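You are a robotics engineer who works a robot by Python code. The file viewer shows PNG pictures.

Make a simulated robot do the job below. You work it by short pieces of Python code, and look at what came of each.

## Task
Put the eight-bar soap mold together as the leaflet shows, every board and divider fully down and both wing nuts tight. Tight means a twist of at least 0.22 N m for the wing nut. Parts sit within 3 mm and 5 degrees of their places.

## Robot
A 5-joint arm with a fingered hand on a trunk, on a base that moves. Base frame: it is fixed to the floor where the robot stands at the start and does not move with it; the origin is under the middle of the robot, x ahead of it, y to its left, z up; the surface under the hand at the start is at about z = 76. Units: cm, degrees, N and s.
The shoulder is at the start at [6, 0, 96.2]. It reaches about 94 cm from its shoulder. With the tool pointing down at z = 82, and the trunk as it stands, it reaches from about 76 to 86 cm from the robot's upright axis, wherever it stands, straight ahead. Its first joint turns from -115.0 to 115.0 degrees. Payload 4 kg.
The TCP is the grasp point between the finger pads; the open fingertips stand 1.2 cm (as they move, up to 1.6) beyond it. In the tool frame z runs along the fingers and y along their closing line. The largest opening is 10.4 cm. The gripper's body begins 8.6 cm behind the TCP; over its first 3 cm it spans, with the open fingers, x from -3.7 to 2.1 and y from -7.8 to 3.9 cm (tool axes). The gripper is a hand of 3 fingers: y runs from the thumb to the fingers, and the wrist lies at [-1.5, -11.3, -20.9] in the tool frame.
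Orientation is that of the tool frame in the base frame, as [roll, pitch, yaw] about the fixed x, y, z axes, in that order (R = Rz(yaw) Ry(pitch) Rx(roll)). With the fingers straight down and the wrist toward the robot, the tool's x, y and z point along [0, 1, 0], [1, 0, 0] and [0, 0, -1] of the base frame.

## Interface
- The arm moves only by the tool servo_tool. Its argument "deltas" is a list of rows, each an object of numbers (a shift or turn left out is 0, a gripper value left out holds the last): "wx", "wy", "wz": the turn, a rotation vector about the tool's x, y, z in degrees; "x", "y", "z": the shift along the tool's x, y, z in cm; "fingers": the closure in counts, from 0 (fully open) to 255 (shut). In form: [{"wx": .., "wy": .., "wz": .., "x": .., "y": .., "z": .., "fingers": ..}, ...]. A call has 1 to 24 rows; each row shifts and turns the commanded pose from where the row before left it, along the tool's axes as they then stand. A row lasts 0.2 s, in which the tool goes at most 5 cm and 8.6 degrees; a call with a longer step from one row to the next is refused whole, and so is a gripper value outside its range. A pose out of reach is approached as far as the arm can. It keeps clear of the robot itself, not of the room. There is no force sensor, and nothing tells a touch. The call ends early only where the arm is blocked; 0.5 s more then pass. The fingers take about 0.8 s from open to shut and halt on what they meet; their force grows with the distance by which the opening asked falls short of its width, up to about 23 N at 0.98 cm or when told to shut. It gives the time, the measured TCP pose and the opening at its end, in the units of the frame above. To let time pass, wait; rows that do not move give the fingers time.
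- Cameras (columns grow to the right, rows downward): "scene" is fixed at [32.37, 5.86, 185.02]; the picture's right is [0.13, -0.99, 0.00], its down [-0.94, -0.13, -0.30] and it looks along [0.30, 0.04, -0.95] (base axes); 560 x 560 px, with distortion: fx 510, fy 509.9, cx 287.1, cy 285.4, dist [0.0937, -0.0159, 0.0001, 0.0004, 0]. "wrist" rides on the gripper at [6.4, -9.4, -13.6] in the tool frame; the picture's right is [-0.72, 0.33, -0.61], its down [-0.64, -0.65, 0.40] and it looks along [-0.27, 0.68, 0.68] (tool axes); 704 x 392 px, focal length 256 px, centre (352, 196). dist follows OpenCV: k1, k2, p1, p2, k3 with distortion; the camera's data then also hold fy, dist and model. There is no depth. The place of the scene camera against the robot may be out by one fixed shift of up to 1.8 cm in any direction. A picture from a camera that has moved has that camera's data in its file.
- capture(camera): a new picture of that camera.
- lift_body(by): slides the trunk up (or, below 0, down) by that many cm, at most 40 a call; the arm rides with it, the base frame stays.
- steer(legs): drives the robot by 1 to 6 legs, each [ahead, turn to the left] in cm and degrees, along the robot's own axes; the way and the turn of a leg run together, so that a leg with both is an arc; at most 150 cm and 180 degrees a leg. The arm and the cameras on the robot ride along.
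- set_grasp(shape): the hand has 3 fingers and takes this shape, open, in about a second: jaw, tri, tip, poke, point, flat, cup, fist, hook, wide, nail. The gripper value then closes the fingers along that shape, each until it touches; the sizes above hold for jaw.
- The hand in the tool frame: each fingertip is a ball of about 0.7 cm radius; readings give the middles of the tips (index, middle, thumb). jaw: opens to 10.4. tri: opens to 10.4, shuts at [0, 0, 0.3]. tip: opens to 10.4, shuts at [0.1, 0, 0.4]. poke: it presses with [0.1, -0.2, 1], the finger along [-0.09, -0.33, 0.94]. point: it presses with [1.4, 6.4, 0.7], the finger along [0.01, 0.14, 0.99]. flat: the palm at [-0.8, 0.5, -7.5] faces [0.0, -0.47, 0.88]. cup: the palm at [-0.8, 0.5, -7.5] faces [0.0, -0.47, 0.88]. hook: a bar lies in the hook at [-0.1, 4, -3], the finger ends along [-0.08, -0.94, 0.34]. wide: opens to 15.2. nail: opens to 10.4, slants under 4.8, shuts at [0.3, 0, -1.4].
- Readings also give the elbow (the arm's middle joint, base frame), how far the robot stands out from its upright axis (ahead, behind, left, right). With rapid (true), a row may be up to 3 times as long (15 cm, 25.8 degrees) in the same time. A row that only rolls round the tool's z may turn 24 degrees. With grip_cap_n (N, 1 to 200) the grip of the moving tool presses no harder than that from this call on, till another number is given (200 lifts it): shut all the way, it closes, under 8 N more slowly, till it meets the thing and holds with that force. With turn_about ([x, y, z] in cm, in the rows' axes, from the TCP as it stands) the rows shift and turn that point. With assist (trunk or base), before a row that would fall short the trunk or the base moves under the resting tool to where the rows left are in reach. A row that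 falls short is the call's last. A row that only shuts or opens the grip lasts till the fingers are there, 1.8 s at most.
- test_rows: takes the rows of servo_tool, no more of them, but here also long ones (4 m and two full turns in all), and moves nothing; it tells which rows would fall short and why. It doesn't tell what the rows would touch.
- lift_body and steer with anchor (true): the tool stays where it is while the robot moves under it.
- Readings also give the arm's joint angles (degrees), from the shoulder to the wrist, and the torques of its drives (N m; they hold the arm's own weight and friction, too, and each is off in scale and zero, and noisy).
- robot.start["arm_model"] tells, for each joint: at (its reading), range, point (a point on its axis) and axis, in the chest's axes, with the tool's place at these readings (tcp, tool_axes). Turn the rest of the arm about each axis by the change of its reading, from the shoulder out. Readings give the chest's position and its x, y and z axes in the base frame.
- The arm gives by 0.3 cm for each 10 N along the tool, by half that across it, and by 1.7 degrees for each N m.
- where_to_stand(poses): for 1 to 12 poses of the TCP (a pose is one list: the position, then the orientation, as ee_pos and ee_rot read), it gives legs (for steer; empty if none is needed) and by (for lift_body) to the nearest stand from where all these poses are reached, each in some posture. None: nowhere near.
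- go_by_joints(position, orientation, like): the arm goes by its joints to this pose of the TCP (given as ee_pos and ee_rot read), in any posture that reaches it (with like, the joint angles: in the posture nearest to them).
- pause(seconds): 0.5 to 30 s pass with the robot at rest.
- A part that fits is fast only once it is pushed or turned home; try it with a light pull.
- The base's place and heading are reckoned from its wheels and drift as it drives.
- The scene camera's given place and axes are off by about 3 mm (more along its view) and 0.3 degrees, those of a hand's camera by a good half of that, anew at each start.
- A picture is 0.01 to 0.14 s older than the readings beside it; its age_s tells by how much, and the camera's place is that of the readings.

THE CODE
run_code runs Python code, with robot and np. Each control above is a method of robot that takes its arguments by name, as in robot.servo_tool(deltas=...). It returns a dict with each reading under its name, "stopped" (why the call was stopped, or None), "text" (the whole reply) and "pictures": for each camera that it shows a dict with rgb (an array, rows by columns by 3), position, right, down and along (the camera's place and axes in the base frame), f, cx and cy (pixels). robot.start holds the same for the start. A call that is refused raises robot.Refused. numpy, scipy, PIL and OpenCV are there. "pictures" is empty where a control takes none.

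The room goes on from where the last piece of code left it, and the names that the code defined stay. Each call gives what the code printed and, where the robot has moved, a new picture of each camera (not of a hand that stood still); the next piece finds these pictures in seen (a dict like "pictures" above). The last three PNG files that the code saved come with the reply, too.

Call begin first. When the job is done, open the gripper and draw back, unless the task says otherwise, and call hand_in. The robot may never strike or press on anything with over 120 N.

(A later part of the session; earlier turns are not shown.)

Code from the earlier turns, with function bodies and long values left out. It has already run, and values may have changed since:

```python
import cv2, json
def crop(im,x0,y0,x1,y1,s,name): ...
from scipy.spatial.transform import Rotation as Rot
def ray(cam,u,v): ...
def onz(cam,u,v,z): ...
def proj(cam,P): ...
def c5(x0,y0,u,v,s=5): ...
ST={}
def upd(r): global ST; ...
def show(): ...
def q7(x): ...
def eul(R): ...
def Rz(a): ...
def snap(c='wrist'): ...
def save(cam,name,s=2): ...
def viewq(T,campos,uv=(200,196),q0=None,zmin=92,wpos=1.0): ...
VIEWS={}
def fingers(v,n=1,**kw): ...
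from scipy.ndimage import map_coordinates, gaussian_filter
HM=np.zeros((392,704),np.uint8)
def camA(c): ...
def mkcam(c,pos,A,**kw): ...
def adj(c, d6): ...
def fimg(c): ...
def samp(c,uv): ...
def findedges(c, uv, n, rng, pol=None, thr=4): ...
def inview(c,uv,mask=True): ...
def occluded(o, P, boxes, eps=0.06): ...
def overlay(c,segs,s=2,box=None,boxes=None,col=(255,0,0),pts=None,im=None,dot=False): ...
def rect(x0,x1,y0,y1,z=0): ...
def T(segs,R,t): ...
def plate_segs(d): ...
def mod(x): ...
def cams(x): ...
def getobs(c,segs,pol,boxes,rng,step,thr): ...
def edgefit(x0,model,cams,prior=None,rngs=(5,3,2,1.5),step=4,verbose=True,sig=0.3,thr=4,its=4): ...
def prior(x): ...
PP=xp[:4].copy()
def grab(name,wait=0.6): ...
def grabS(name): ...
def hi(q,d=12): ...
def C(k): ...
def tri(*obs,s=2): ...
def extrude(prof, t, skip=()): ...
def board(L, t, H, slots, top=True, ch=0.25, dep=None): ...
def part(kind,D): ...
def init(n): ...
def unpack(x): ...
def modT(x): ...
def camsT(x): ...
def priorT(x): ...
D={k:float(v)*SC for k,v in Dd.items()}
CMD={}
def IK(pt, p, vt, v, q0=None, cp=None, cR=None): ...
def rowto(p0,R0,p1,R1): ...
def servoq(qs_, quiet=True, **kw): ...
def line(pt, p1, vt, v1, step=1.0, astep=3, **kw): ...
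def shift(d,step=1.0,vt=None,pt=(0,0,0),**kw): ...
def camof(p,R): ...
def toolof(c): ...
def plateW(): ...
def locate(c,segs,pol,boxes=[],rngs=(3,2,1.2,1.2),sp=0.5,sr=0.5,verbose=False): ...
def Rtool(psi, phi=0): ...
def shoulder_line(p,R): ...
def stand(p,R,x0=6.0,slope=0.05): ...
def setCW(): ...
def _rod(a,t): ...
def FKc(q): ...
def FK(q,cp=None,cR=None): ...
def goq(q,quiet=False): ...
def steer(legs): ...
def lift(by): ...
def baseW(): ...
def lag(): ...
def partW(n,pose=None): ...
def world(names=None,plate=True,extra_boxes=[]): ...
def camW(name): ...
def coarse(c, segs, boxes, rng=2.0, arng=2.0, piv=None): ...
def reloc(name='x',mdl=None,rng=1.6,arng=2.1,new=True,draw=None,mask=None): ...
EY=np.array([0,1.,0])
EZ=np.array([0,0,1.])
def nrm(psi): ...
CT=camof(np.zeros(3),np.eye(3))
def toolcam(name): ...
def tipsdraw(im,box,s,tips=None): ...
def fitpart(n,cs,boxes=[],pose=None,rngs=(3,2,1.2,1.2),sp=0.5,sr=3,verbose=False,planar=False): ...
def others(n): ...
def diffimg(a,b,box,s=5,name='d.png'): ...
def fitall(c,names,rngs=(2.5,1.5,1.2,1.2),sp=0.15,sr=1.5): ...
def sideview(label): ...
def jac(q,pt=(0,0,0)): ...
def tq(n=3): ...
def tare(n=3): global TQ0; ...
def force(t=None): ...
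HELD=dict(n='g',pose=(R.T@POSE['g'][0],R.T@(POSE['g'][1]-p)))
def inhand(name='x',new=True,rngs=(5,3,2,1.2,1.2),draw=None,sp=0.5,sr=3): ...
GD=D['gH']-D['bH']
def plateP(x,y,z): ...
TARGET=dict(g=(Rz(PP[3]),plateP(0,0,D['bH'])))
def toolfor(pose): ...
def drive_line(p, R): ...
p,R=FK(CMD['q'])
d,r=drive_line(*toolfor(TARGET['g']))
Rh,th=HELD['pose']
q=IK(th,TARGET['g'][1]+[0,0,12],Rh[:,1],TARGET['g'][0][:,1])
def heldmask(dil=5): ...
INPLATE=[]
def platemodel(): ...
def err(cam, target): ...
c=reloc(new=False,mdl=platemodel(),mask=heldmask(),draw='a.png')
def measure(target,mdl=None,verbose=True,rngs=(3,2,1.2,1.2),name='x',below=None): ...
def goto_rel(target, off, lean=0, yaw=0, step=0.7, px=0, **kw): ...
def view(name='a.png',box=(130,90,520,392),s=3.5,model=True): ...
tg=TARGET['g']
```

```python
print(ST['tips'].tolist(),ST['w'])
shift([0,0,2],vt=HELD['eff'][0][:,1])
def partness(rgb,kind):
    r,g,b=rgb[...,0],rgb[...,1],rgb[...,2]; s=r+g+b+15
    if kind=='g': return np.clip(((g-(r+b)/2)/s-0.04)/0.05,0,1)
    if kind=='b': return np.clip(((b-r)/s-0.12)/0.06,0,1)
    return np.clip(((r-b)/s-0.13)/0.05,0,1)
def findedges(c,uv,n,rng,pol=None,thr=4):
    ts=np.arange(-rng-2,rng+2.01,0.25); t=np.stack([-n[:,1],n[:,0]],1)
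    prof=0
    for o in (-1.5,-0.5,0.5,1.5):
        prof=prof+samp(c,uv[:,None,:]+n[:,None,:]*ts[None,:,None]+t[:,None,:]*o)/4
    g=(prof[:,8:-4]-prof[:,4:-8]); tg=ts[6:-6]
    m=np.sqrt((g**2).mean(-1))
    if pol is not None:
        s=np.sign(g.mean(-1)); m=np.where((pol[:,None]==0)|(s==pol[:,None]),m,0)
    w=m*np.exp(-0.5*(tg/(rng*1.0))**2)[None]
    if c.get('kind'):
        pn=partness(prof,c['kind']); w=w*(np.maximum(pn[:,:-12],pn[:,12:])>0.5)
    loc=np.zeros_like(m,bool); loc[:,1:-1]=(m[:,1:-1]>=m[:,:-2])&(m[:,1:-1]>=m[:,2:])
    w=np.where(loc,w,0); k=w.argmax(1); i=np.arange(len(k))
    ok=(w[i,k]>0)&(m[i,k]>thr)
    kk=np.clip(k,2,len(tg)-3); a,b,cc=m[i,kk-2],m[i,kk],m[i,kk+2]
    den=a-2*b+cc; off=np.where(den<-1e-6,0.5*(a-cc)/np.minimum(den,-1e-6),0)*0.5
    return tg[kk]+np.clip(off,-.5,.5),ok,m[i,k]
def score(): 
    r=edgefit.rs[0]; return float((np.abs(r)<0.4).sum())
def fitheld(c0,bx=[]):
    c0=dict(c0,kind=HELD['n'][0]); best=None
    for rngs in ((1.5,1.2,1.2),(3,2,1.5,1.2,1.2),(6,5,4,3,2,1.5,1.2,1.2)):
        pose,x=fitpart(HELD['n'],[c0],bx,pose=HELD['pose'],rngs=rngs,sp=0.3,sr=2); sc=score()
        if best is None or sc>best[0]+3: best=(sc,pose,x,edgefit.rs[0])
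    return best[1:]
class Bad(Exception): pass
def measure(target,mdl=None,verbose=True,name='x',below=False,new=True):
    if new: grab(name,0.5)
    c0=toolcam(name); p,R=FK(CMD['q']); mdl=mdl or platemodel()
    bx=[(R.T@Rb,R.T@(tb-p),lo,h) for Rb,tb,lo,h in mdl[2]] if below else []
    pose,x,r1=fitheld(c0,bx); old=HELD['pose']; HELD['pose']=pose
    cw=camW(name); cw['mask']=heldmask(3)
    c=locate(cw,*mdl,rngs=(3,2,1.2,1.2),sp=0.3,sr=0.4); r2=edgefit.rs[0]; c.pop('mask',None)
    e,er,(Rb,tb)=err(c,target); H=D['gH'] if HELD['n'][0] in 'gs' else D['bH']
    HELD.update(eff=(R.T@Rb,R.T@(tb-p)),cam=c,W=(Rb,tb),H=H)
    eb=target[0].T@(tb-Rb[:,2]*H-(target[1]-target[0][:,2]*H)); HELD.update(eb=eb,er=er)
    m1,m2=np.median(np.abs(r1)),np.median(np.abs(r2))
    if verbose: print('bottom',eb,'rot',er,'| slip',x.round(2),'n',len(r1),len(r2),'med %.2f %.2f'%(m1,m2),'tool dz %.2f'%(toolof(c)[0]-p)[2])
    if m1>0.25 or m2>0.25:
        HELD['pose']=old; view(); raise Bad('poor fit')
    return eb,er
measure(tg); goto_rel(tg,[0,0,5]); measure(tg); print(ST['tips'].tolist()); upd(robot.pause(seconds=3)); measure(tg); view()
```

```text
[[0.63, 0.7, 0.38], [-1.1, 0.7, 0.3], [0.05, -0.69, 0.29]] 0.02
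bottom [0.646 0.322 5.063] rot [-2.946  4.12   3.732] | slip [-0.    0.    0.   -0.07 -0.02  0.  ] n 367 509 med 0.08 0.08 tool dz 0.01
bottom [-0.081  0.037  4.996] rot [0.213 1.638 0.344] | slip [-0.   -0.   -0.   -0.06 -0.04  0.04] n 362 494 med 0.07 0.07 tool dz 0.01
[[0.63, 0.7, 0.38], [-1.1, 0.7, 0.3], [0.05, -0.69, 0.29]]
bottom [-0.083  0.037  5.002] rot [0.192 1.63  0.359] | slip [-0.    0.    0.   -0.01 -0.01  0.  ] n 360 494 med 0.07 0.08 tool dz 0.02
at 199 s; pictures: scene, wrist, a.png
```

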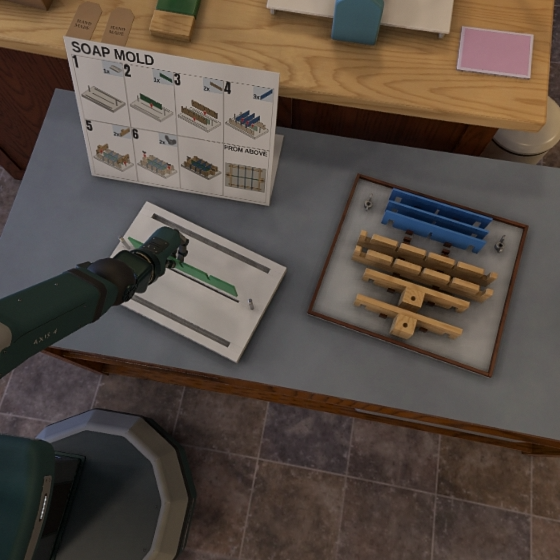

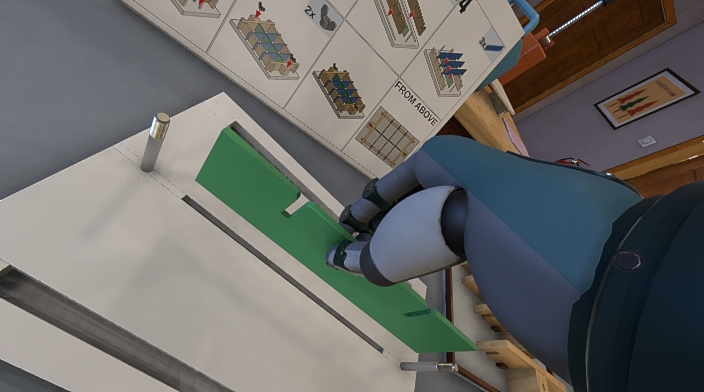

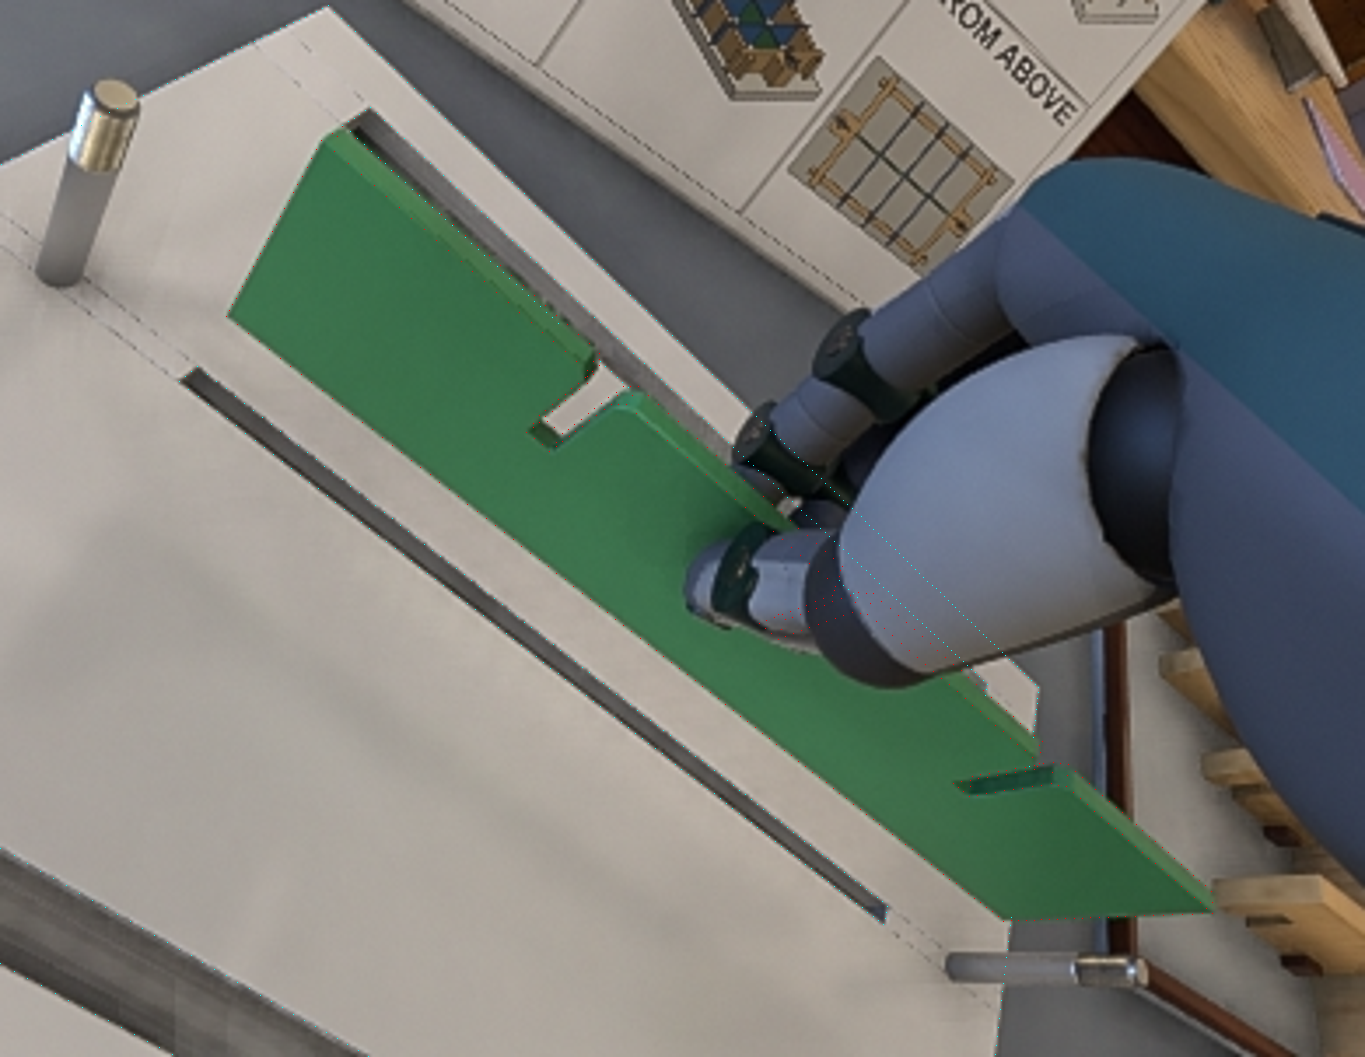

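```python
def corners(target):
    Rb,tb=HELD['W']; H=HELD['H']; L={'g':D['gL'],'s':D['sL'],'b':D['bL'],'e':D['bL']}[HELD['n'][0]]
    out=[target[0].T@(tb+Rb@[s*L,0,-H]-(target[1]+target[0]@[s*L,0,-H])) for s in (1,-1)]
    print('   corners +x',out[0],' -x',out[1]); return out
for h in (2.2,1.55,1.55):
    goto_rel(tg,[-0.1,0,h]); measure(tg); corners(tg)
tare(); view(box=(150,140,450,380),s=4.5)
```

```text
bottom [-0.071 -0.065  2.253] rot [-0.132  1.315 -0.068] | slip [ 0.    0.   -0.   -0.03 -0.01 -0.01] n 362 456 med 0.08 0.06 tool dz 0.08
   corners +x [-0.074 -0.08   1.977]  -x [-0.068 -0.05   2.53 ]
bottom [-0.171  0.138  1.526] rot [-0.284  1.508 -1.548] | slip [-0.04  0.05  0.01 -0.05  0.16 -1.42] n 364 376 med 0.14 0.06 tool dz 0.05
   corners +x [-0.179 -0.188  1.21 ]  -x [-0.162  0.465  1.843]
bottom [-0.125 -0.001  1.573] rot [-0.145  2.619 -0.269] | slip [-0.01  0.02  0.01 -0.09  0.02 -0.29] n 367 400 med 0.14 0.06 tool dz 0.06
   corners +x [-0.138 -0.058  1.022]  -x [-0.112  0.057  2.123]
at 205 s; pictures: scene, wrist, a.png
```

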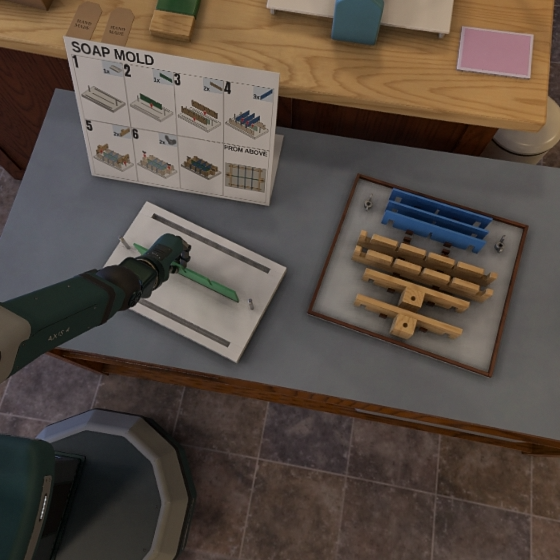

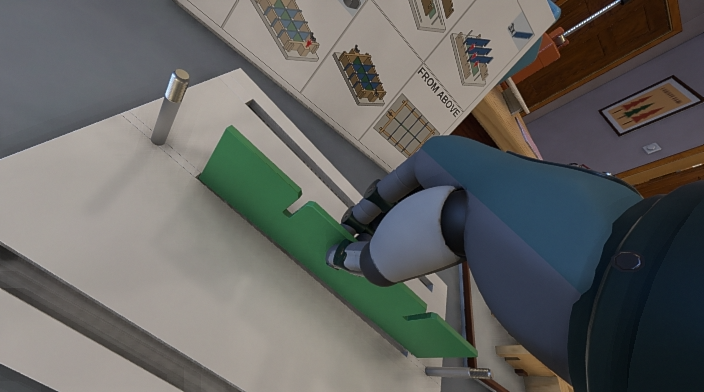

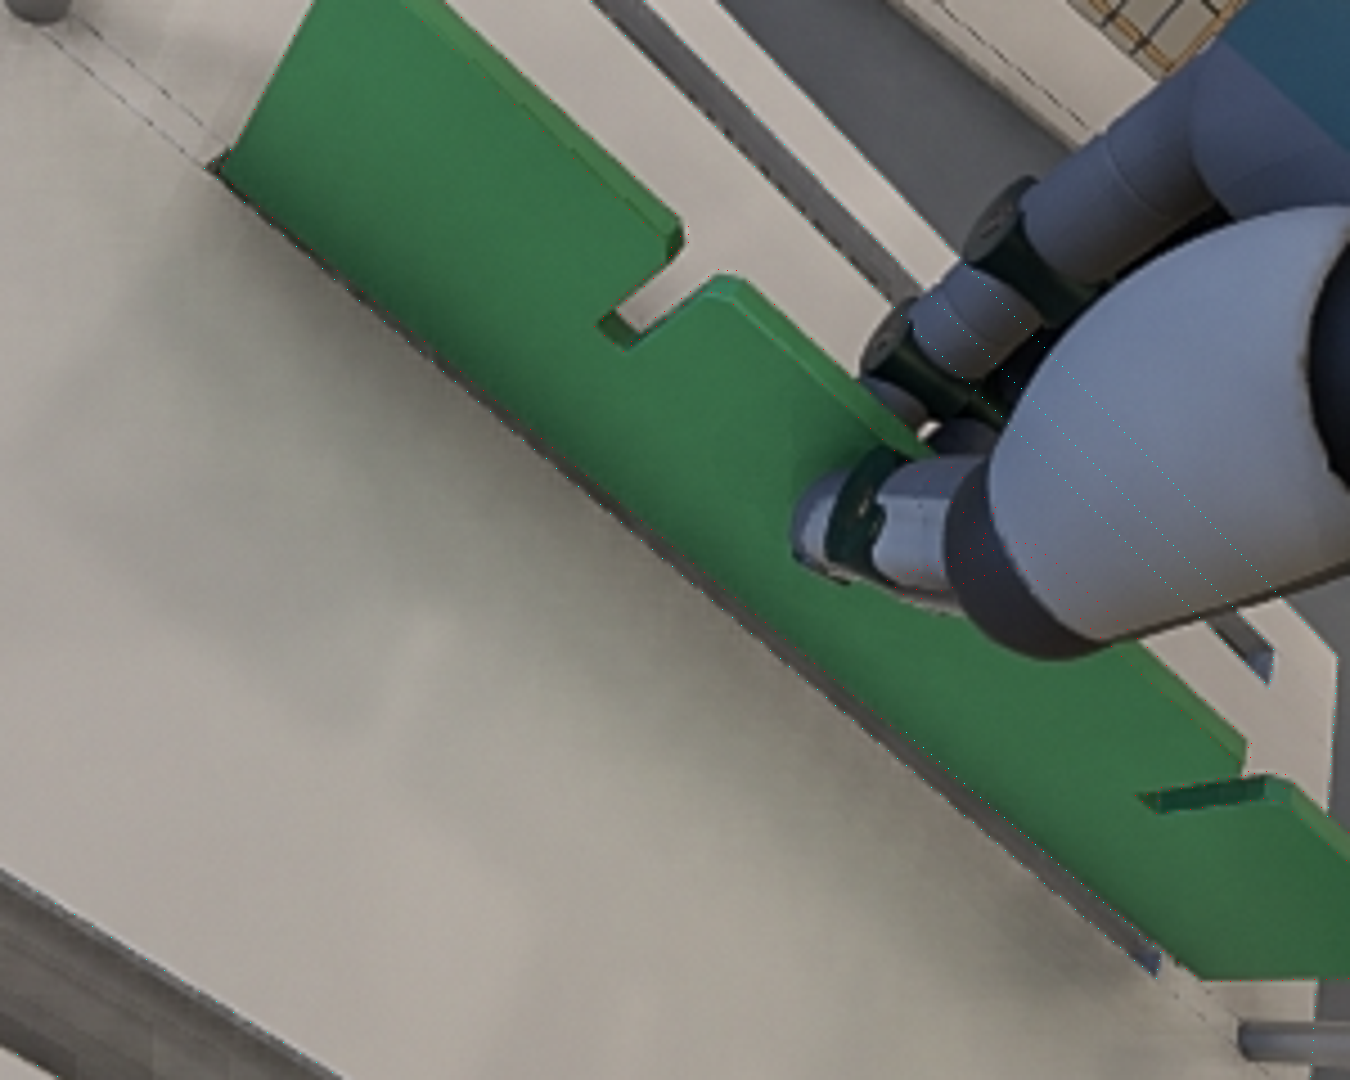

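```python
L=D['gL']
print(ST['tips'].tolist())
goto_rel(tg,[-0.12,0,1.3],px=L); measure(tg); corners(tg); print(ST['tips'].tolist())
goto_rel(tg,[-0.12,0,1.15],px=L); measure(tg); corners(tg); print(ST['tips'].tolist())
measure(tg); corners(tg); view(box=(150,100,500,380),s=4)
```

```text
[[0.49, 0.72, 0.45], [-1.1, 0.7, 0.3], [0.05, -0.69, 0.29]]
bottom [-0.352  0.027  1.932] rot [-0.926  3.618 -4.048] | slip [-0.13  0.17  0.05 -1.21  0.97 -3.97] n 368 441 med 0.13 0.08 tool dz 0.05
   corners +x [-0.406 -0.829  1.179]  -x [-0.298  0.884  2.685]
[[0.19, 0.71, 0.35], [-1.06, 0.55, 0.32], [-0.1, -0.74, 0.33]]
bottom [ 0.068 -0.086  2.637] rot [0.592 7.013 0.316] | slip [ 0.15 -0.16  0.25  0.75  0.75  0.31] n 21 483 med 0.25 0.06 tool dz -0.01
   corners +x [-0.022 -0.012  1.166]  -x [ 0.158 -0.16   4.108]
[[0.56, 0.48, 0.24], [-0.93, 0.91, 0.4], [-0.46, -0.71, 0.29]]
bottom [0.017 0.008 2.595] rot [1.955 6.371 0.573] | slip [-0.11 -0.04 -0.04  1.33 -0.64  0.34] n 27 483 med 0.41 0.06 tool dz -0.02
Traceback (most recent call last):
  File "code45", line 6, in <module>
    measure(tg); corners(tg); view(box=(150,100,500,380),s=4)
    ~~~~~~~^^^^
  File "code43", line 49, in measure
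    HELD['pose']=old; view(); raise Bad('poor fit')
                              ^^^^^^^^^^^^^^^^^^^^^
Bad: poor fit
at 208 s; pictures: scene, wrist, a.png
```

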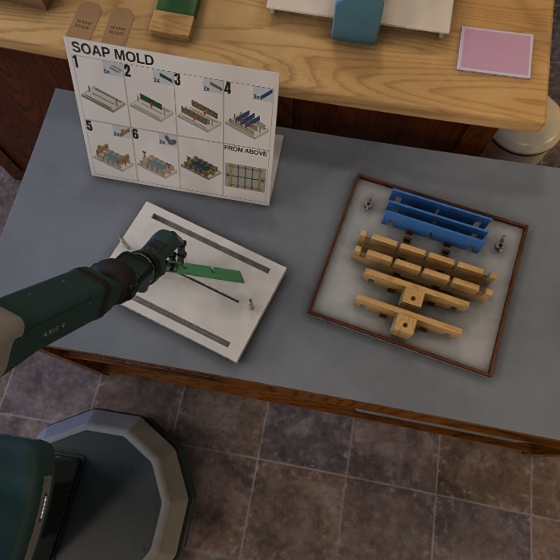

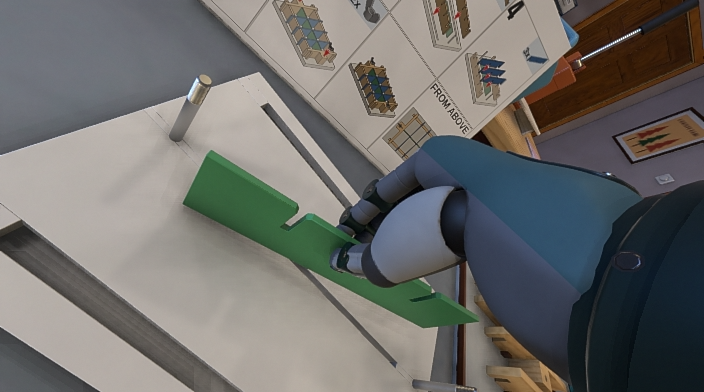

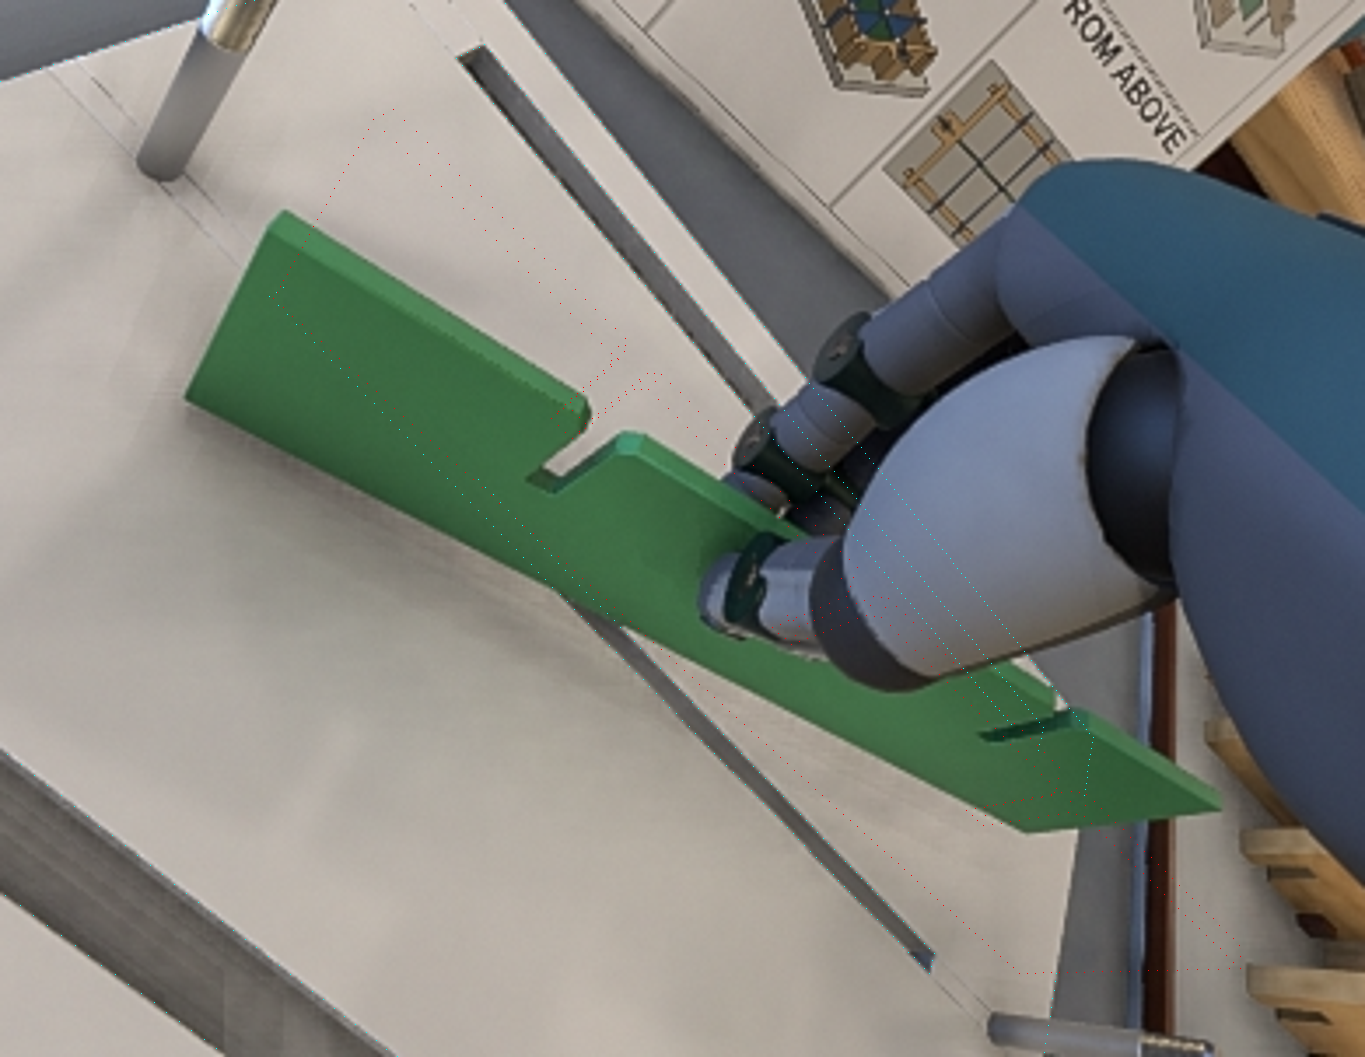

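```python
from scipy.optimize import minimize
def silfit(c0,pose,kind):
    M=partness(fimg(c0),kind); M=gaussian_filter(M,1.5); R0,t0=pose; s,b=part(kind,D)
    L={'g':D['gL'],'s':D['sL'],'b':D['bL'],'e':D['bL']}[kind]; H=D['gH'] if kind in 'gs' else D['bH']; t=(D['gt'] if kind in 'gb' else D['st'])/2
    def ps(x): return R0@Rot.from_rotvec(np.radians(x[3:])).as_matrix(),t0+R0@x[:3]
    W=(M-0.55)*(1-HM)
    def f(x):
        R,tt=ps(x); m=np.zeros((392,704),np.uint8)
        for lo,h in b:
            cs=np.array([[a,y,z] for a in (lo[0],h[0]) for y in (lo[1],h[1]) for z in (lo[2],h[2])])@R.T+tt
            cv2.fillConvexPoly(m,cv2.convexHull(np.rint(proj(CT,cs)*8).astype(np.int32)),1,shift=3)
        return -(W*m).sum()+20*((x[:3]/0.5)**2).sum()+10*((x[3:]/10)**2).sum()
    best=None
    for yw in (-10,0,10):
        x0=np.array([0,0,0,0,0,yw],float); sim=np.vstack([x0,x0+np.diag([.4,.4,.4,4,4,5])])
        r=minimize(f,x0,method='Nelder-Mead',options=dict(initial_simplex=sim,maxfev=500,xatol=0.02,fatol=1))
        if best is None or r.fun<best.fun: best=r
    return ps(best.x)
def fitheld(c0,bx=[]):
    c0=dict(c0,kind=HELD['n'][0]); best=None; P0=HELD['pose']
    for rngs in ((1.5,1.2,1.2),(3,2,1.5,1.2,1.2),(6,5,4,3,2,1.5,1.2,1.2),None):
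        p0=P0
        if rngs is None:
            if best[0]>0.75*HELD.get('best',250): break
            p0=silfit(c0,P0,HELD['n'][0]); rngs=(4,3,2,1.5,1.2,1.2)
        pose,x=fitpart(HELD['n'],[c0],bx,pose=p0,rngs=rngs,sp=0.3,sr=2); sc=score()
        x=np.r_[P0[0].T@(pose[1]-P0[1]),np.degrees(Rot.from_matrix(P0[0].T@pose[0]).as_rotvec())]
        if best is None or sc>best[0]+3: best=(sc,pose,x,edgefit.rs[0])
    if best[0]<60: return best[1],best[2],np.r_[best[3],np.ones(200)]
    return best[1:]
measure(tg,new=False); corners(tg)
r=fingers(255,3,grip_cap_n=9); print(r['text'])
measure(tg); corners(tg); view(box=(150,100,500,380),s=4)
```

```text
bottom [-0.102 -0.451  2.38 ] rot [ 1.775  5.743 15.851] | slip [-0.26 -0.41 -0.27  0.23 -1.16 15.59] n 309 494 med 0.09 0.06 tool dz -0.02
   corners +x [-0.62   2.854  1.241]  -x [ 0.416 -3.755  3.519]
clock: 208.8
ee_pos: [64.46, 34.44, 84.53]
ee_rot: [179.0, 6.3, 78.3]
grip_width: 0.02
shape: jaw
fingertips: [[0.67, 0.83, 0.39], [-1.09, 0.6, 0.2], [0.4, -0.76, 0.3]]
joint angles: [-72.0, 37.2, 0.0, 104.2, 0.0, 0.2, -10.2]
joint torques: [0.11, -19.35, 0.16, -6.01, 0.05, -0.66, -0.04]
elbow: [29.69, 45.87, 130.65]
joints allow a turn about the tool's z of: [0.0, 0.0]
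trunk travel left (down, up): [-57.2, 41.8]
robot x, y, heading: [7.58, 60.04, -91.6]
stands out: [28.6, 28.6, 62.3, 32.6]
chest position: [7.54, 60.01, 105.85]
chest axes: [[-0.0296, -0.9996, 0.0], [0.9996, -0.0296, -0.0003], [0.0003, 0.0, 1.0]]
bottom [1.193 0.154 1.848] rot [ 1.419 -4.062  1.001] | slip [  0.47   0.44  -0.5   -0.98  -9.96 -14.73] n 353 459 med 0.11 0.06 tool dz -0.01
   corners +x [1.161 0.354 2.705]  -x [ 1.225 -0.046  0.992]
at 209 s; pictures: scene, wrist, a.png
```

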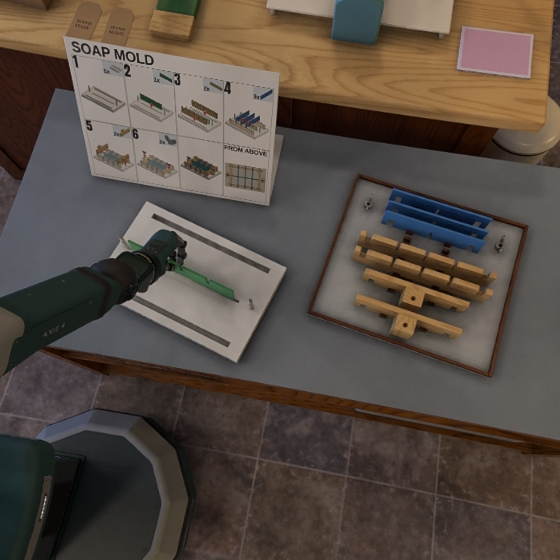

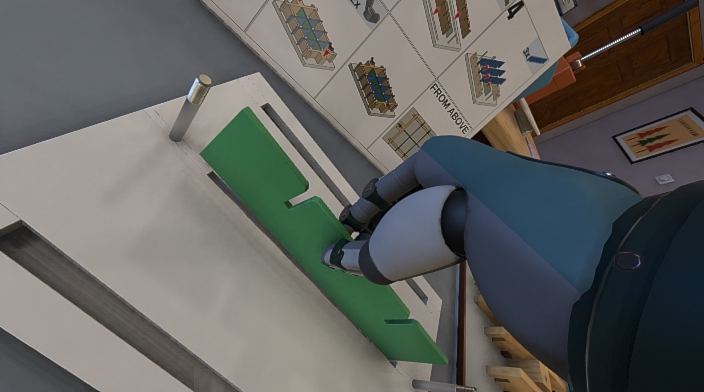

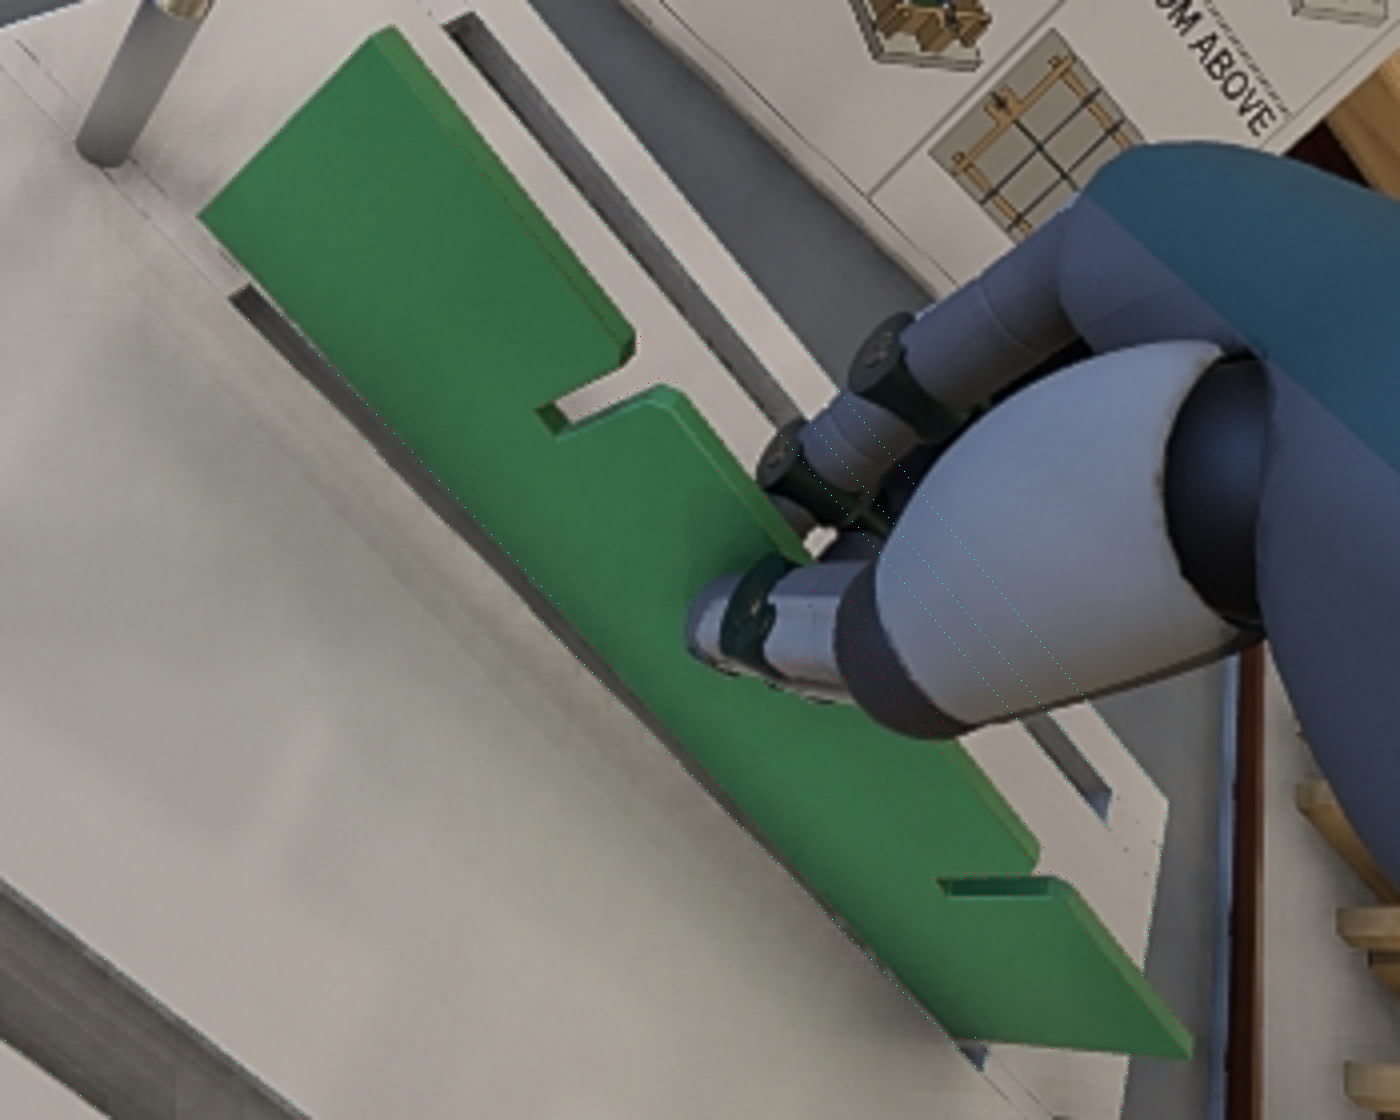

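```python
for i in range(3):
    upd(robot.pause(seconds=1)); measure(tg); print(ST['tips'].tolist(),ST['w'])
for i in range(3):
    upd(robot.servo_tool(deltas=[{'x':0}]*3)); measure(tg); print(ST['tips'].tolist(),ST['w'])
corners(tg)
box=np.array((290,180,410,300)); tipsdraw(overlay(VIEWS['x'],[],9,box=tuple(box)),box,9).save('a.png')
```

```text
bottom [1.025 0.399 2.289] rot [ 6.558 -3.628  5.085] | slip [-0.05 -0.28  0.41  5.28  0.42  3.89] n 267 453 med 0.11 0.06 tool dz -0.01
[[0.66, 0.74, 0.38], [-1.14, 0.77, 0.33], [0.22, -0.83, 0.32]] 0.02
bottom [0.985 0.431 2.311] rot [ 7.716 -3.628  7.789] | slip [-0.02 -0.09  0.02  1.25  0.1   2.67] n 295 473 med 0.11 0.06 tool dz -0.01
[[0.66, 0.74, 0.38], [-1.14, 0.77, 0.33], [-0.07, -0.82, 0.28]] 0.08
bottom [0.983 0.349 2.287] rot [ 7.647 -3.52   9.277] | slip [ 0.01 -0.08 -0.01 -0.01  0.21  1.48] n 291 479 med 0.11 0.06 tool dz -0.01
[[0.66, 0.74, 0.38], [-0.99, 0.8, 0.37], [-0.07, -0.82, 0.28]] 0.02
bottom [0.997 0.306 2.28 ] rot [ 7.    -3.5    9.098] | slip [ 0.01  0.02 -0.   -0.64  0.06 -0.16] n 283 485 med 0.09 0.06 tool dz -0.01
[[0.66, 0.74, 0.38], [-0.99, 0.8, 0.37], [-0.05, -0.84, 0.4]] 0.02
bottom [0.999 0.264 2.262] rot [ 6.636 -3.474  9.239] | slip [ 0.   -0.01 -0.01 -0.36  0.07  0.14] n 284 488 med 0.09 0.06 tool dz -0.01
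[[0.66, 0.74, 0.38], [-0.99, 0.8, 0.37], [-0.05, -0.84, 0.4]] 0.02
bottom [1.036 0.261 2.316] rot [ 6.283 -3.721  9.28 ] | slip [ 0.03  0.03  0.05 -0.37 -0.23  0.06] n 286 489 med 0.10 0.06 tool dz -0.01
[[0.66, 0.74, 0.38], [-0.99, 0.8, 0.37], [0.11, -0.8, 0.38]] 0.02
   corners +x [0.853 2.156 3.2  ]  -x [ 1.219 -1.635  1.432]
at 217 s; pictures: scene, wrist, a.png
```

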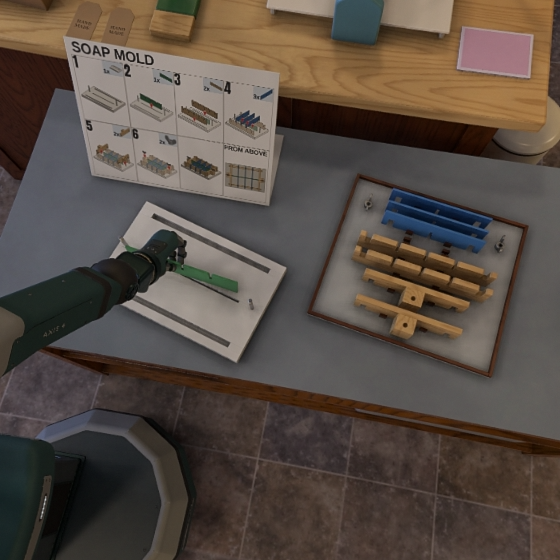

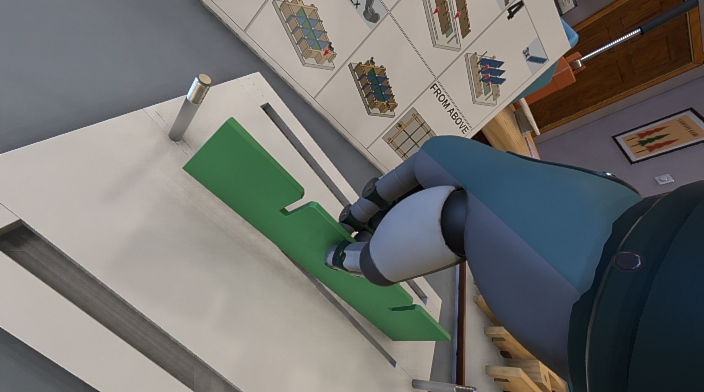

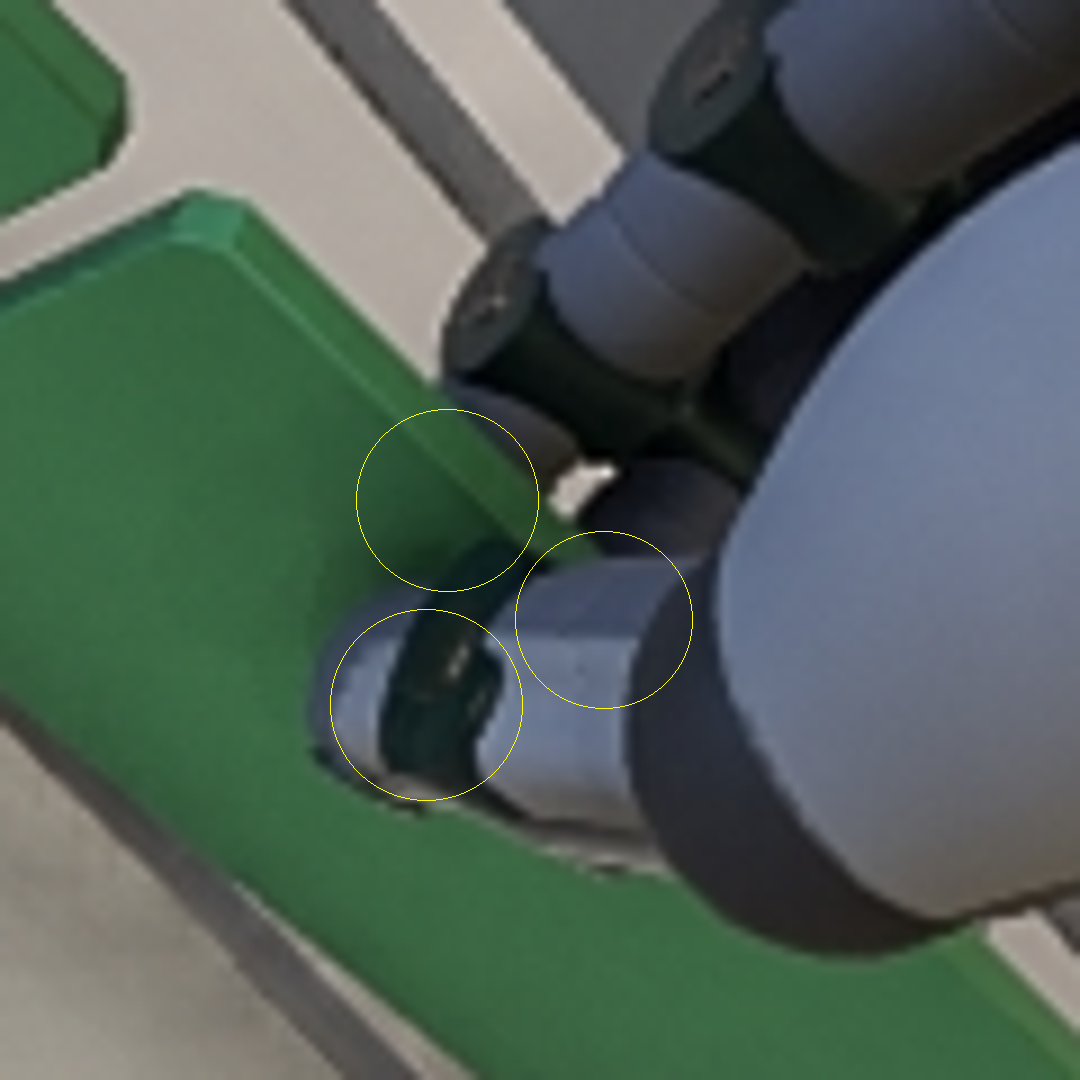

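```python
npl=nrm(PP[3]-90)
def tcp_to(x,y,z,step=0.5,v=None,**kw): return line([0,0,0],plateP(x,y,z),EY,npl if v is None else v,step=step,astep=1.5,**kw)
def tcpP(): return Rz(-PP[3])@(CMD['p']-PP[:3])
print(tcpP())
tcp_to(1.7,0,7.8); measure(tg); corners(tg); print(eul(CMD['R']),HELD['pose'][1])
view(box=(150,80,500,380),s=3.5)
```

```text
[2.533 0.147 6.212]
bottom [0.918 0.08  3.388] rot [  3.309 -11.036   3.452] | slip [-0.05  0.05 -0.49 -3.83 -2.74  0.77] n 364 497 med 0.10 0.05 tool dz 0.04
   corners +x [0.674 0.734 5.714]  -x [ 1.163 -0.574  1.063]
[180.      2.207  70.902] [-1.9    0.316 -0.266]
at 219 s; pictures: scene, wrist, a.png
```

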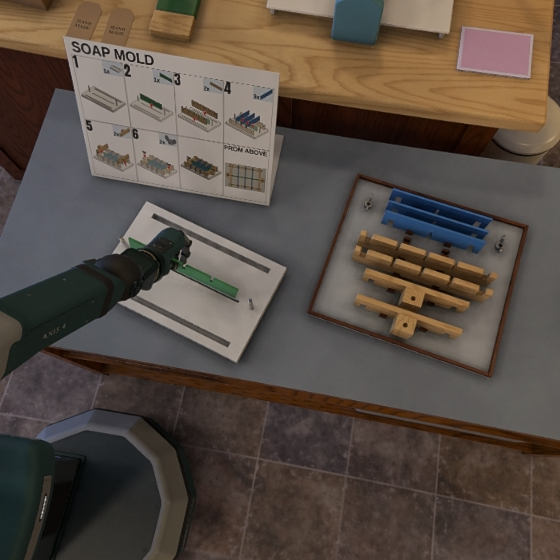

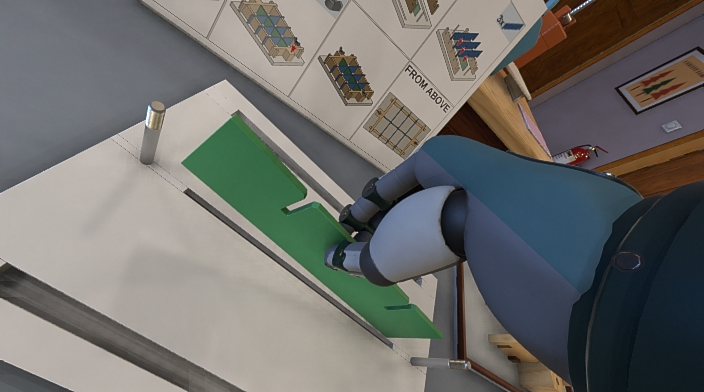

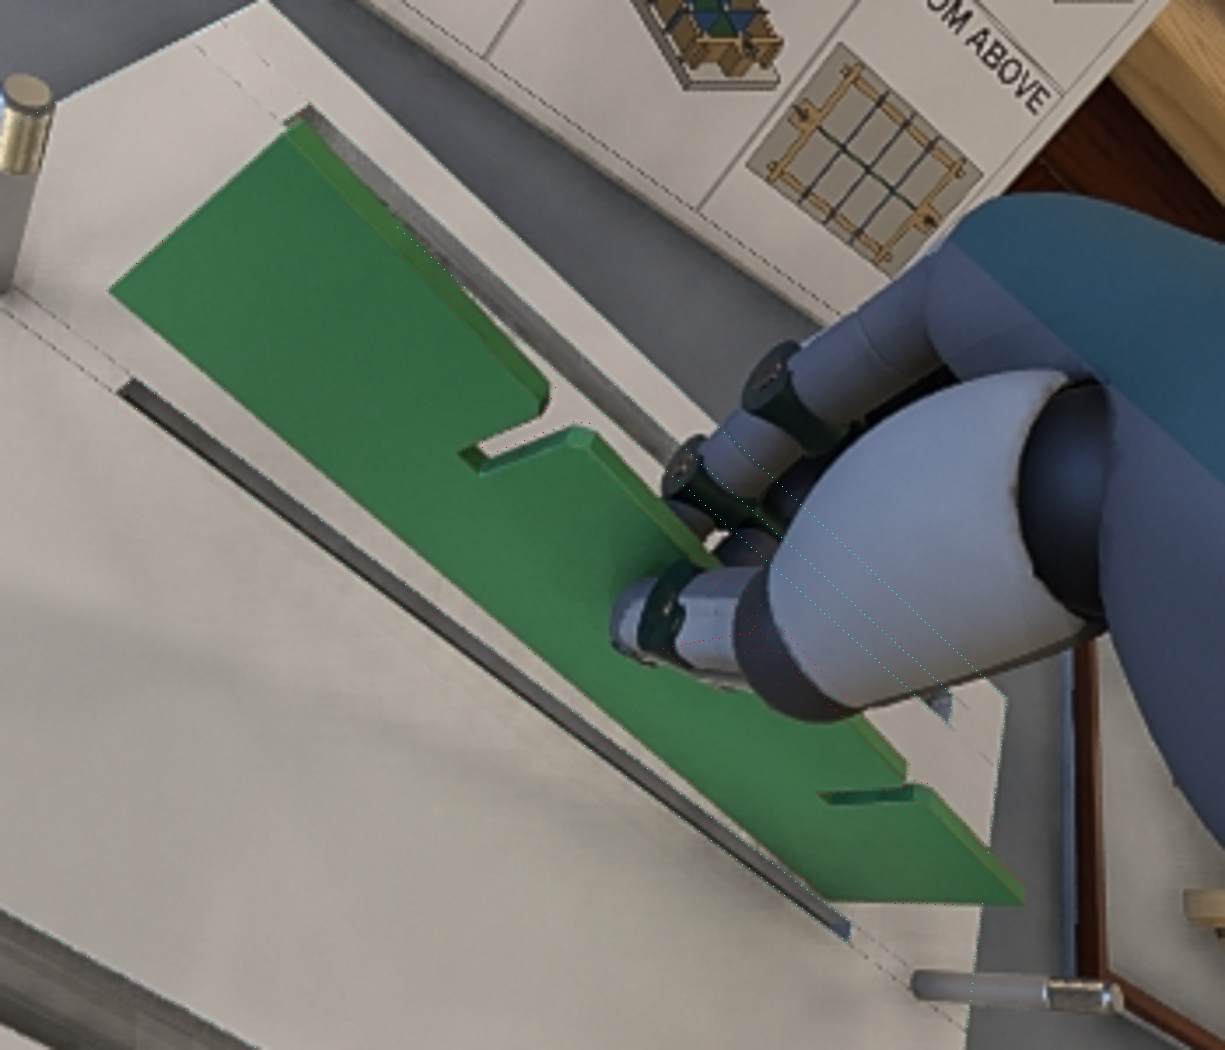

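```python
for x,y,z in ((2.0,0.5,7.3),(2.0,0.5,6.7)):
    tcp_to(x,y,z); measure(tg,below=True); corners(tg); print(HELD['pose'][1],ST['tips'].tolist())
view(box=(150,80,500,380),s=3.5)
```

```text
bottom [1.197 0.489 2.933] rot [  2.652 -11.035   2.713] | slip [ 0.    0.03 -0.   -0.78  0.19 -0.77] n 354 463 med 0.16 0.06 tool dz 0.09
   corners +x [0.96  1.002 5.252]  -x [ 1.433 -0.024  0.615]
[-1.898  0.283 -0.267] [[0.66, 0.74, 0.38], [-1.02, 0.79, 0.43], [0.11, -0.8, 0.38]]
bottom [1.054 0.227 2.354] rot [-0.76  -9.282  1.335] | slip [ 0.06  0.1   0.04 -3.45  1.77 -1.08] n 333 475 med 0.11 0.07 tool dz 0.09
   corners +x [0.893 0.519 4.296]  -x [ 1.216 -0.065  0.412]
[-1.853  0.185 -0.323] [[0.66, 0.74, 0.38], [-1.01, 0.8, 0.26], [0.11, -0.8, 0.38]]
at 222 s; pictures: scene, wrist, a.png
```

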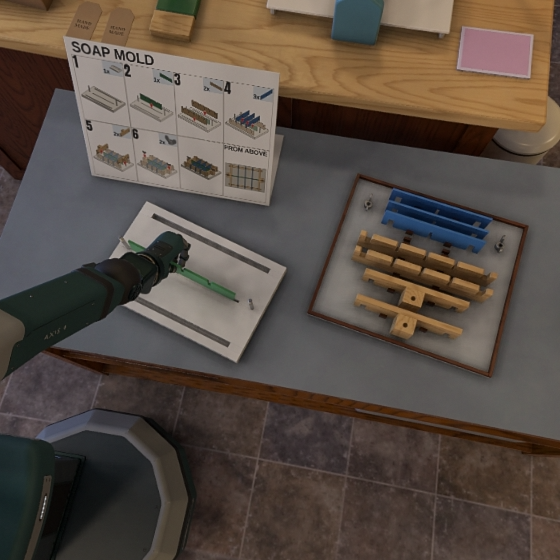

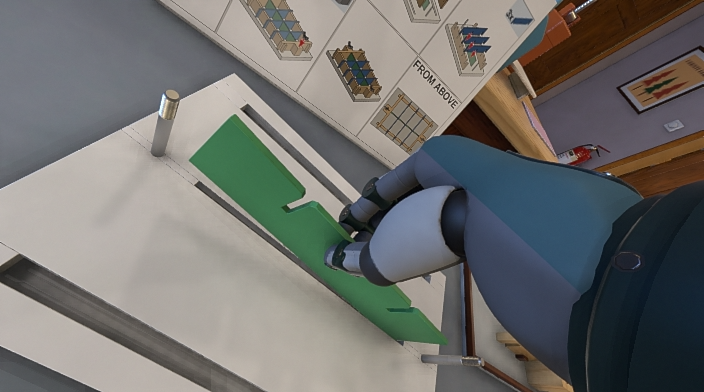

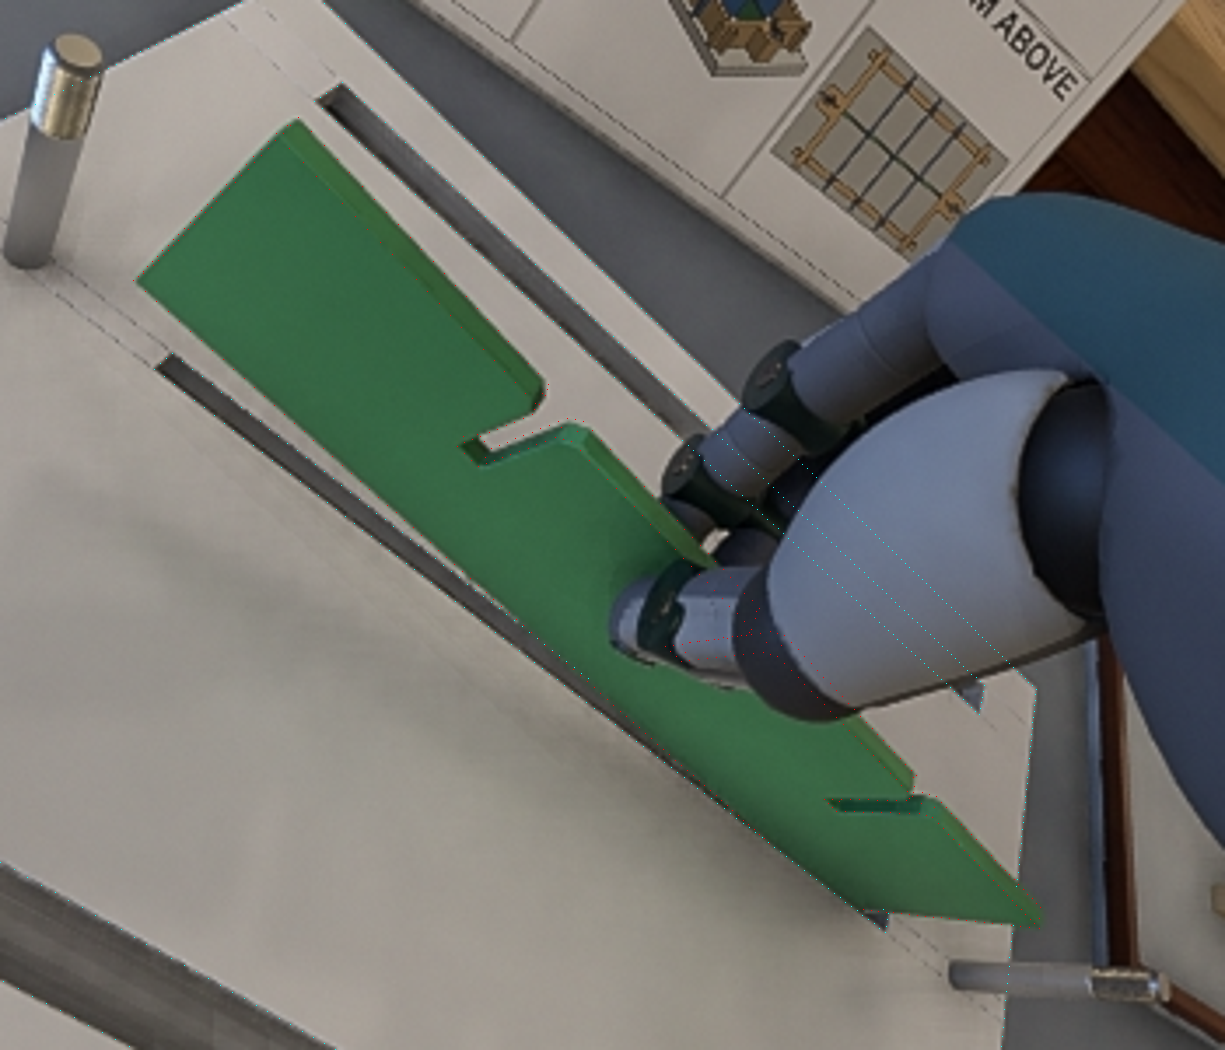

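```python
for x,y,z in ((1.85,0.2,6.1),(1.8,0.15,5.5)):
    tcp_to(x,y,z,step=0.3); measure(tg,below=True); corners(tg); print(HELD['pose'][1],force(tq(1)))
view(box=(150,80,500,380),s=3.5)
```

```text
bottom [0.865 0.069 1.758] rot [ 0.552 -8.045  0.538] | slip [ 0.01  0.01  0.04  1.22  1.21 -0.88] n 309 448 med 0.10 0.06 tool dz 0.08
   corners +x [0.746 0.173 3.445]  -x [ 0.984 -0.036  0.07 ]
[-1.852  0.179 -0.36 ] [ 0.229 -0.257 -0.275]
bottom [0.574 0.033 1.279] rot [ 1.242 -5.83   0.336] | slip [-0.03 -0.06  0.08  0.71  2.17 -0.27] n 282 419 med 0.13 0.06 tool dz 0.15
   corners +x [0.511 0.09  2.504]  -x [ 0.637 -0.025  0.054]
[-1.895  0.235 -0.436] [ 0.447 -0.278 -0.408]
at 226 s; pictures: scene, wrist, a.png
```

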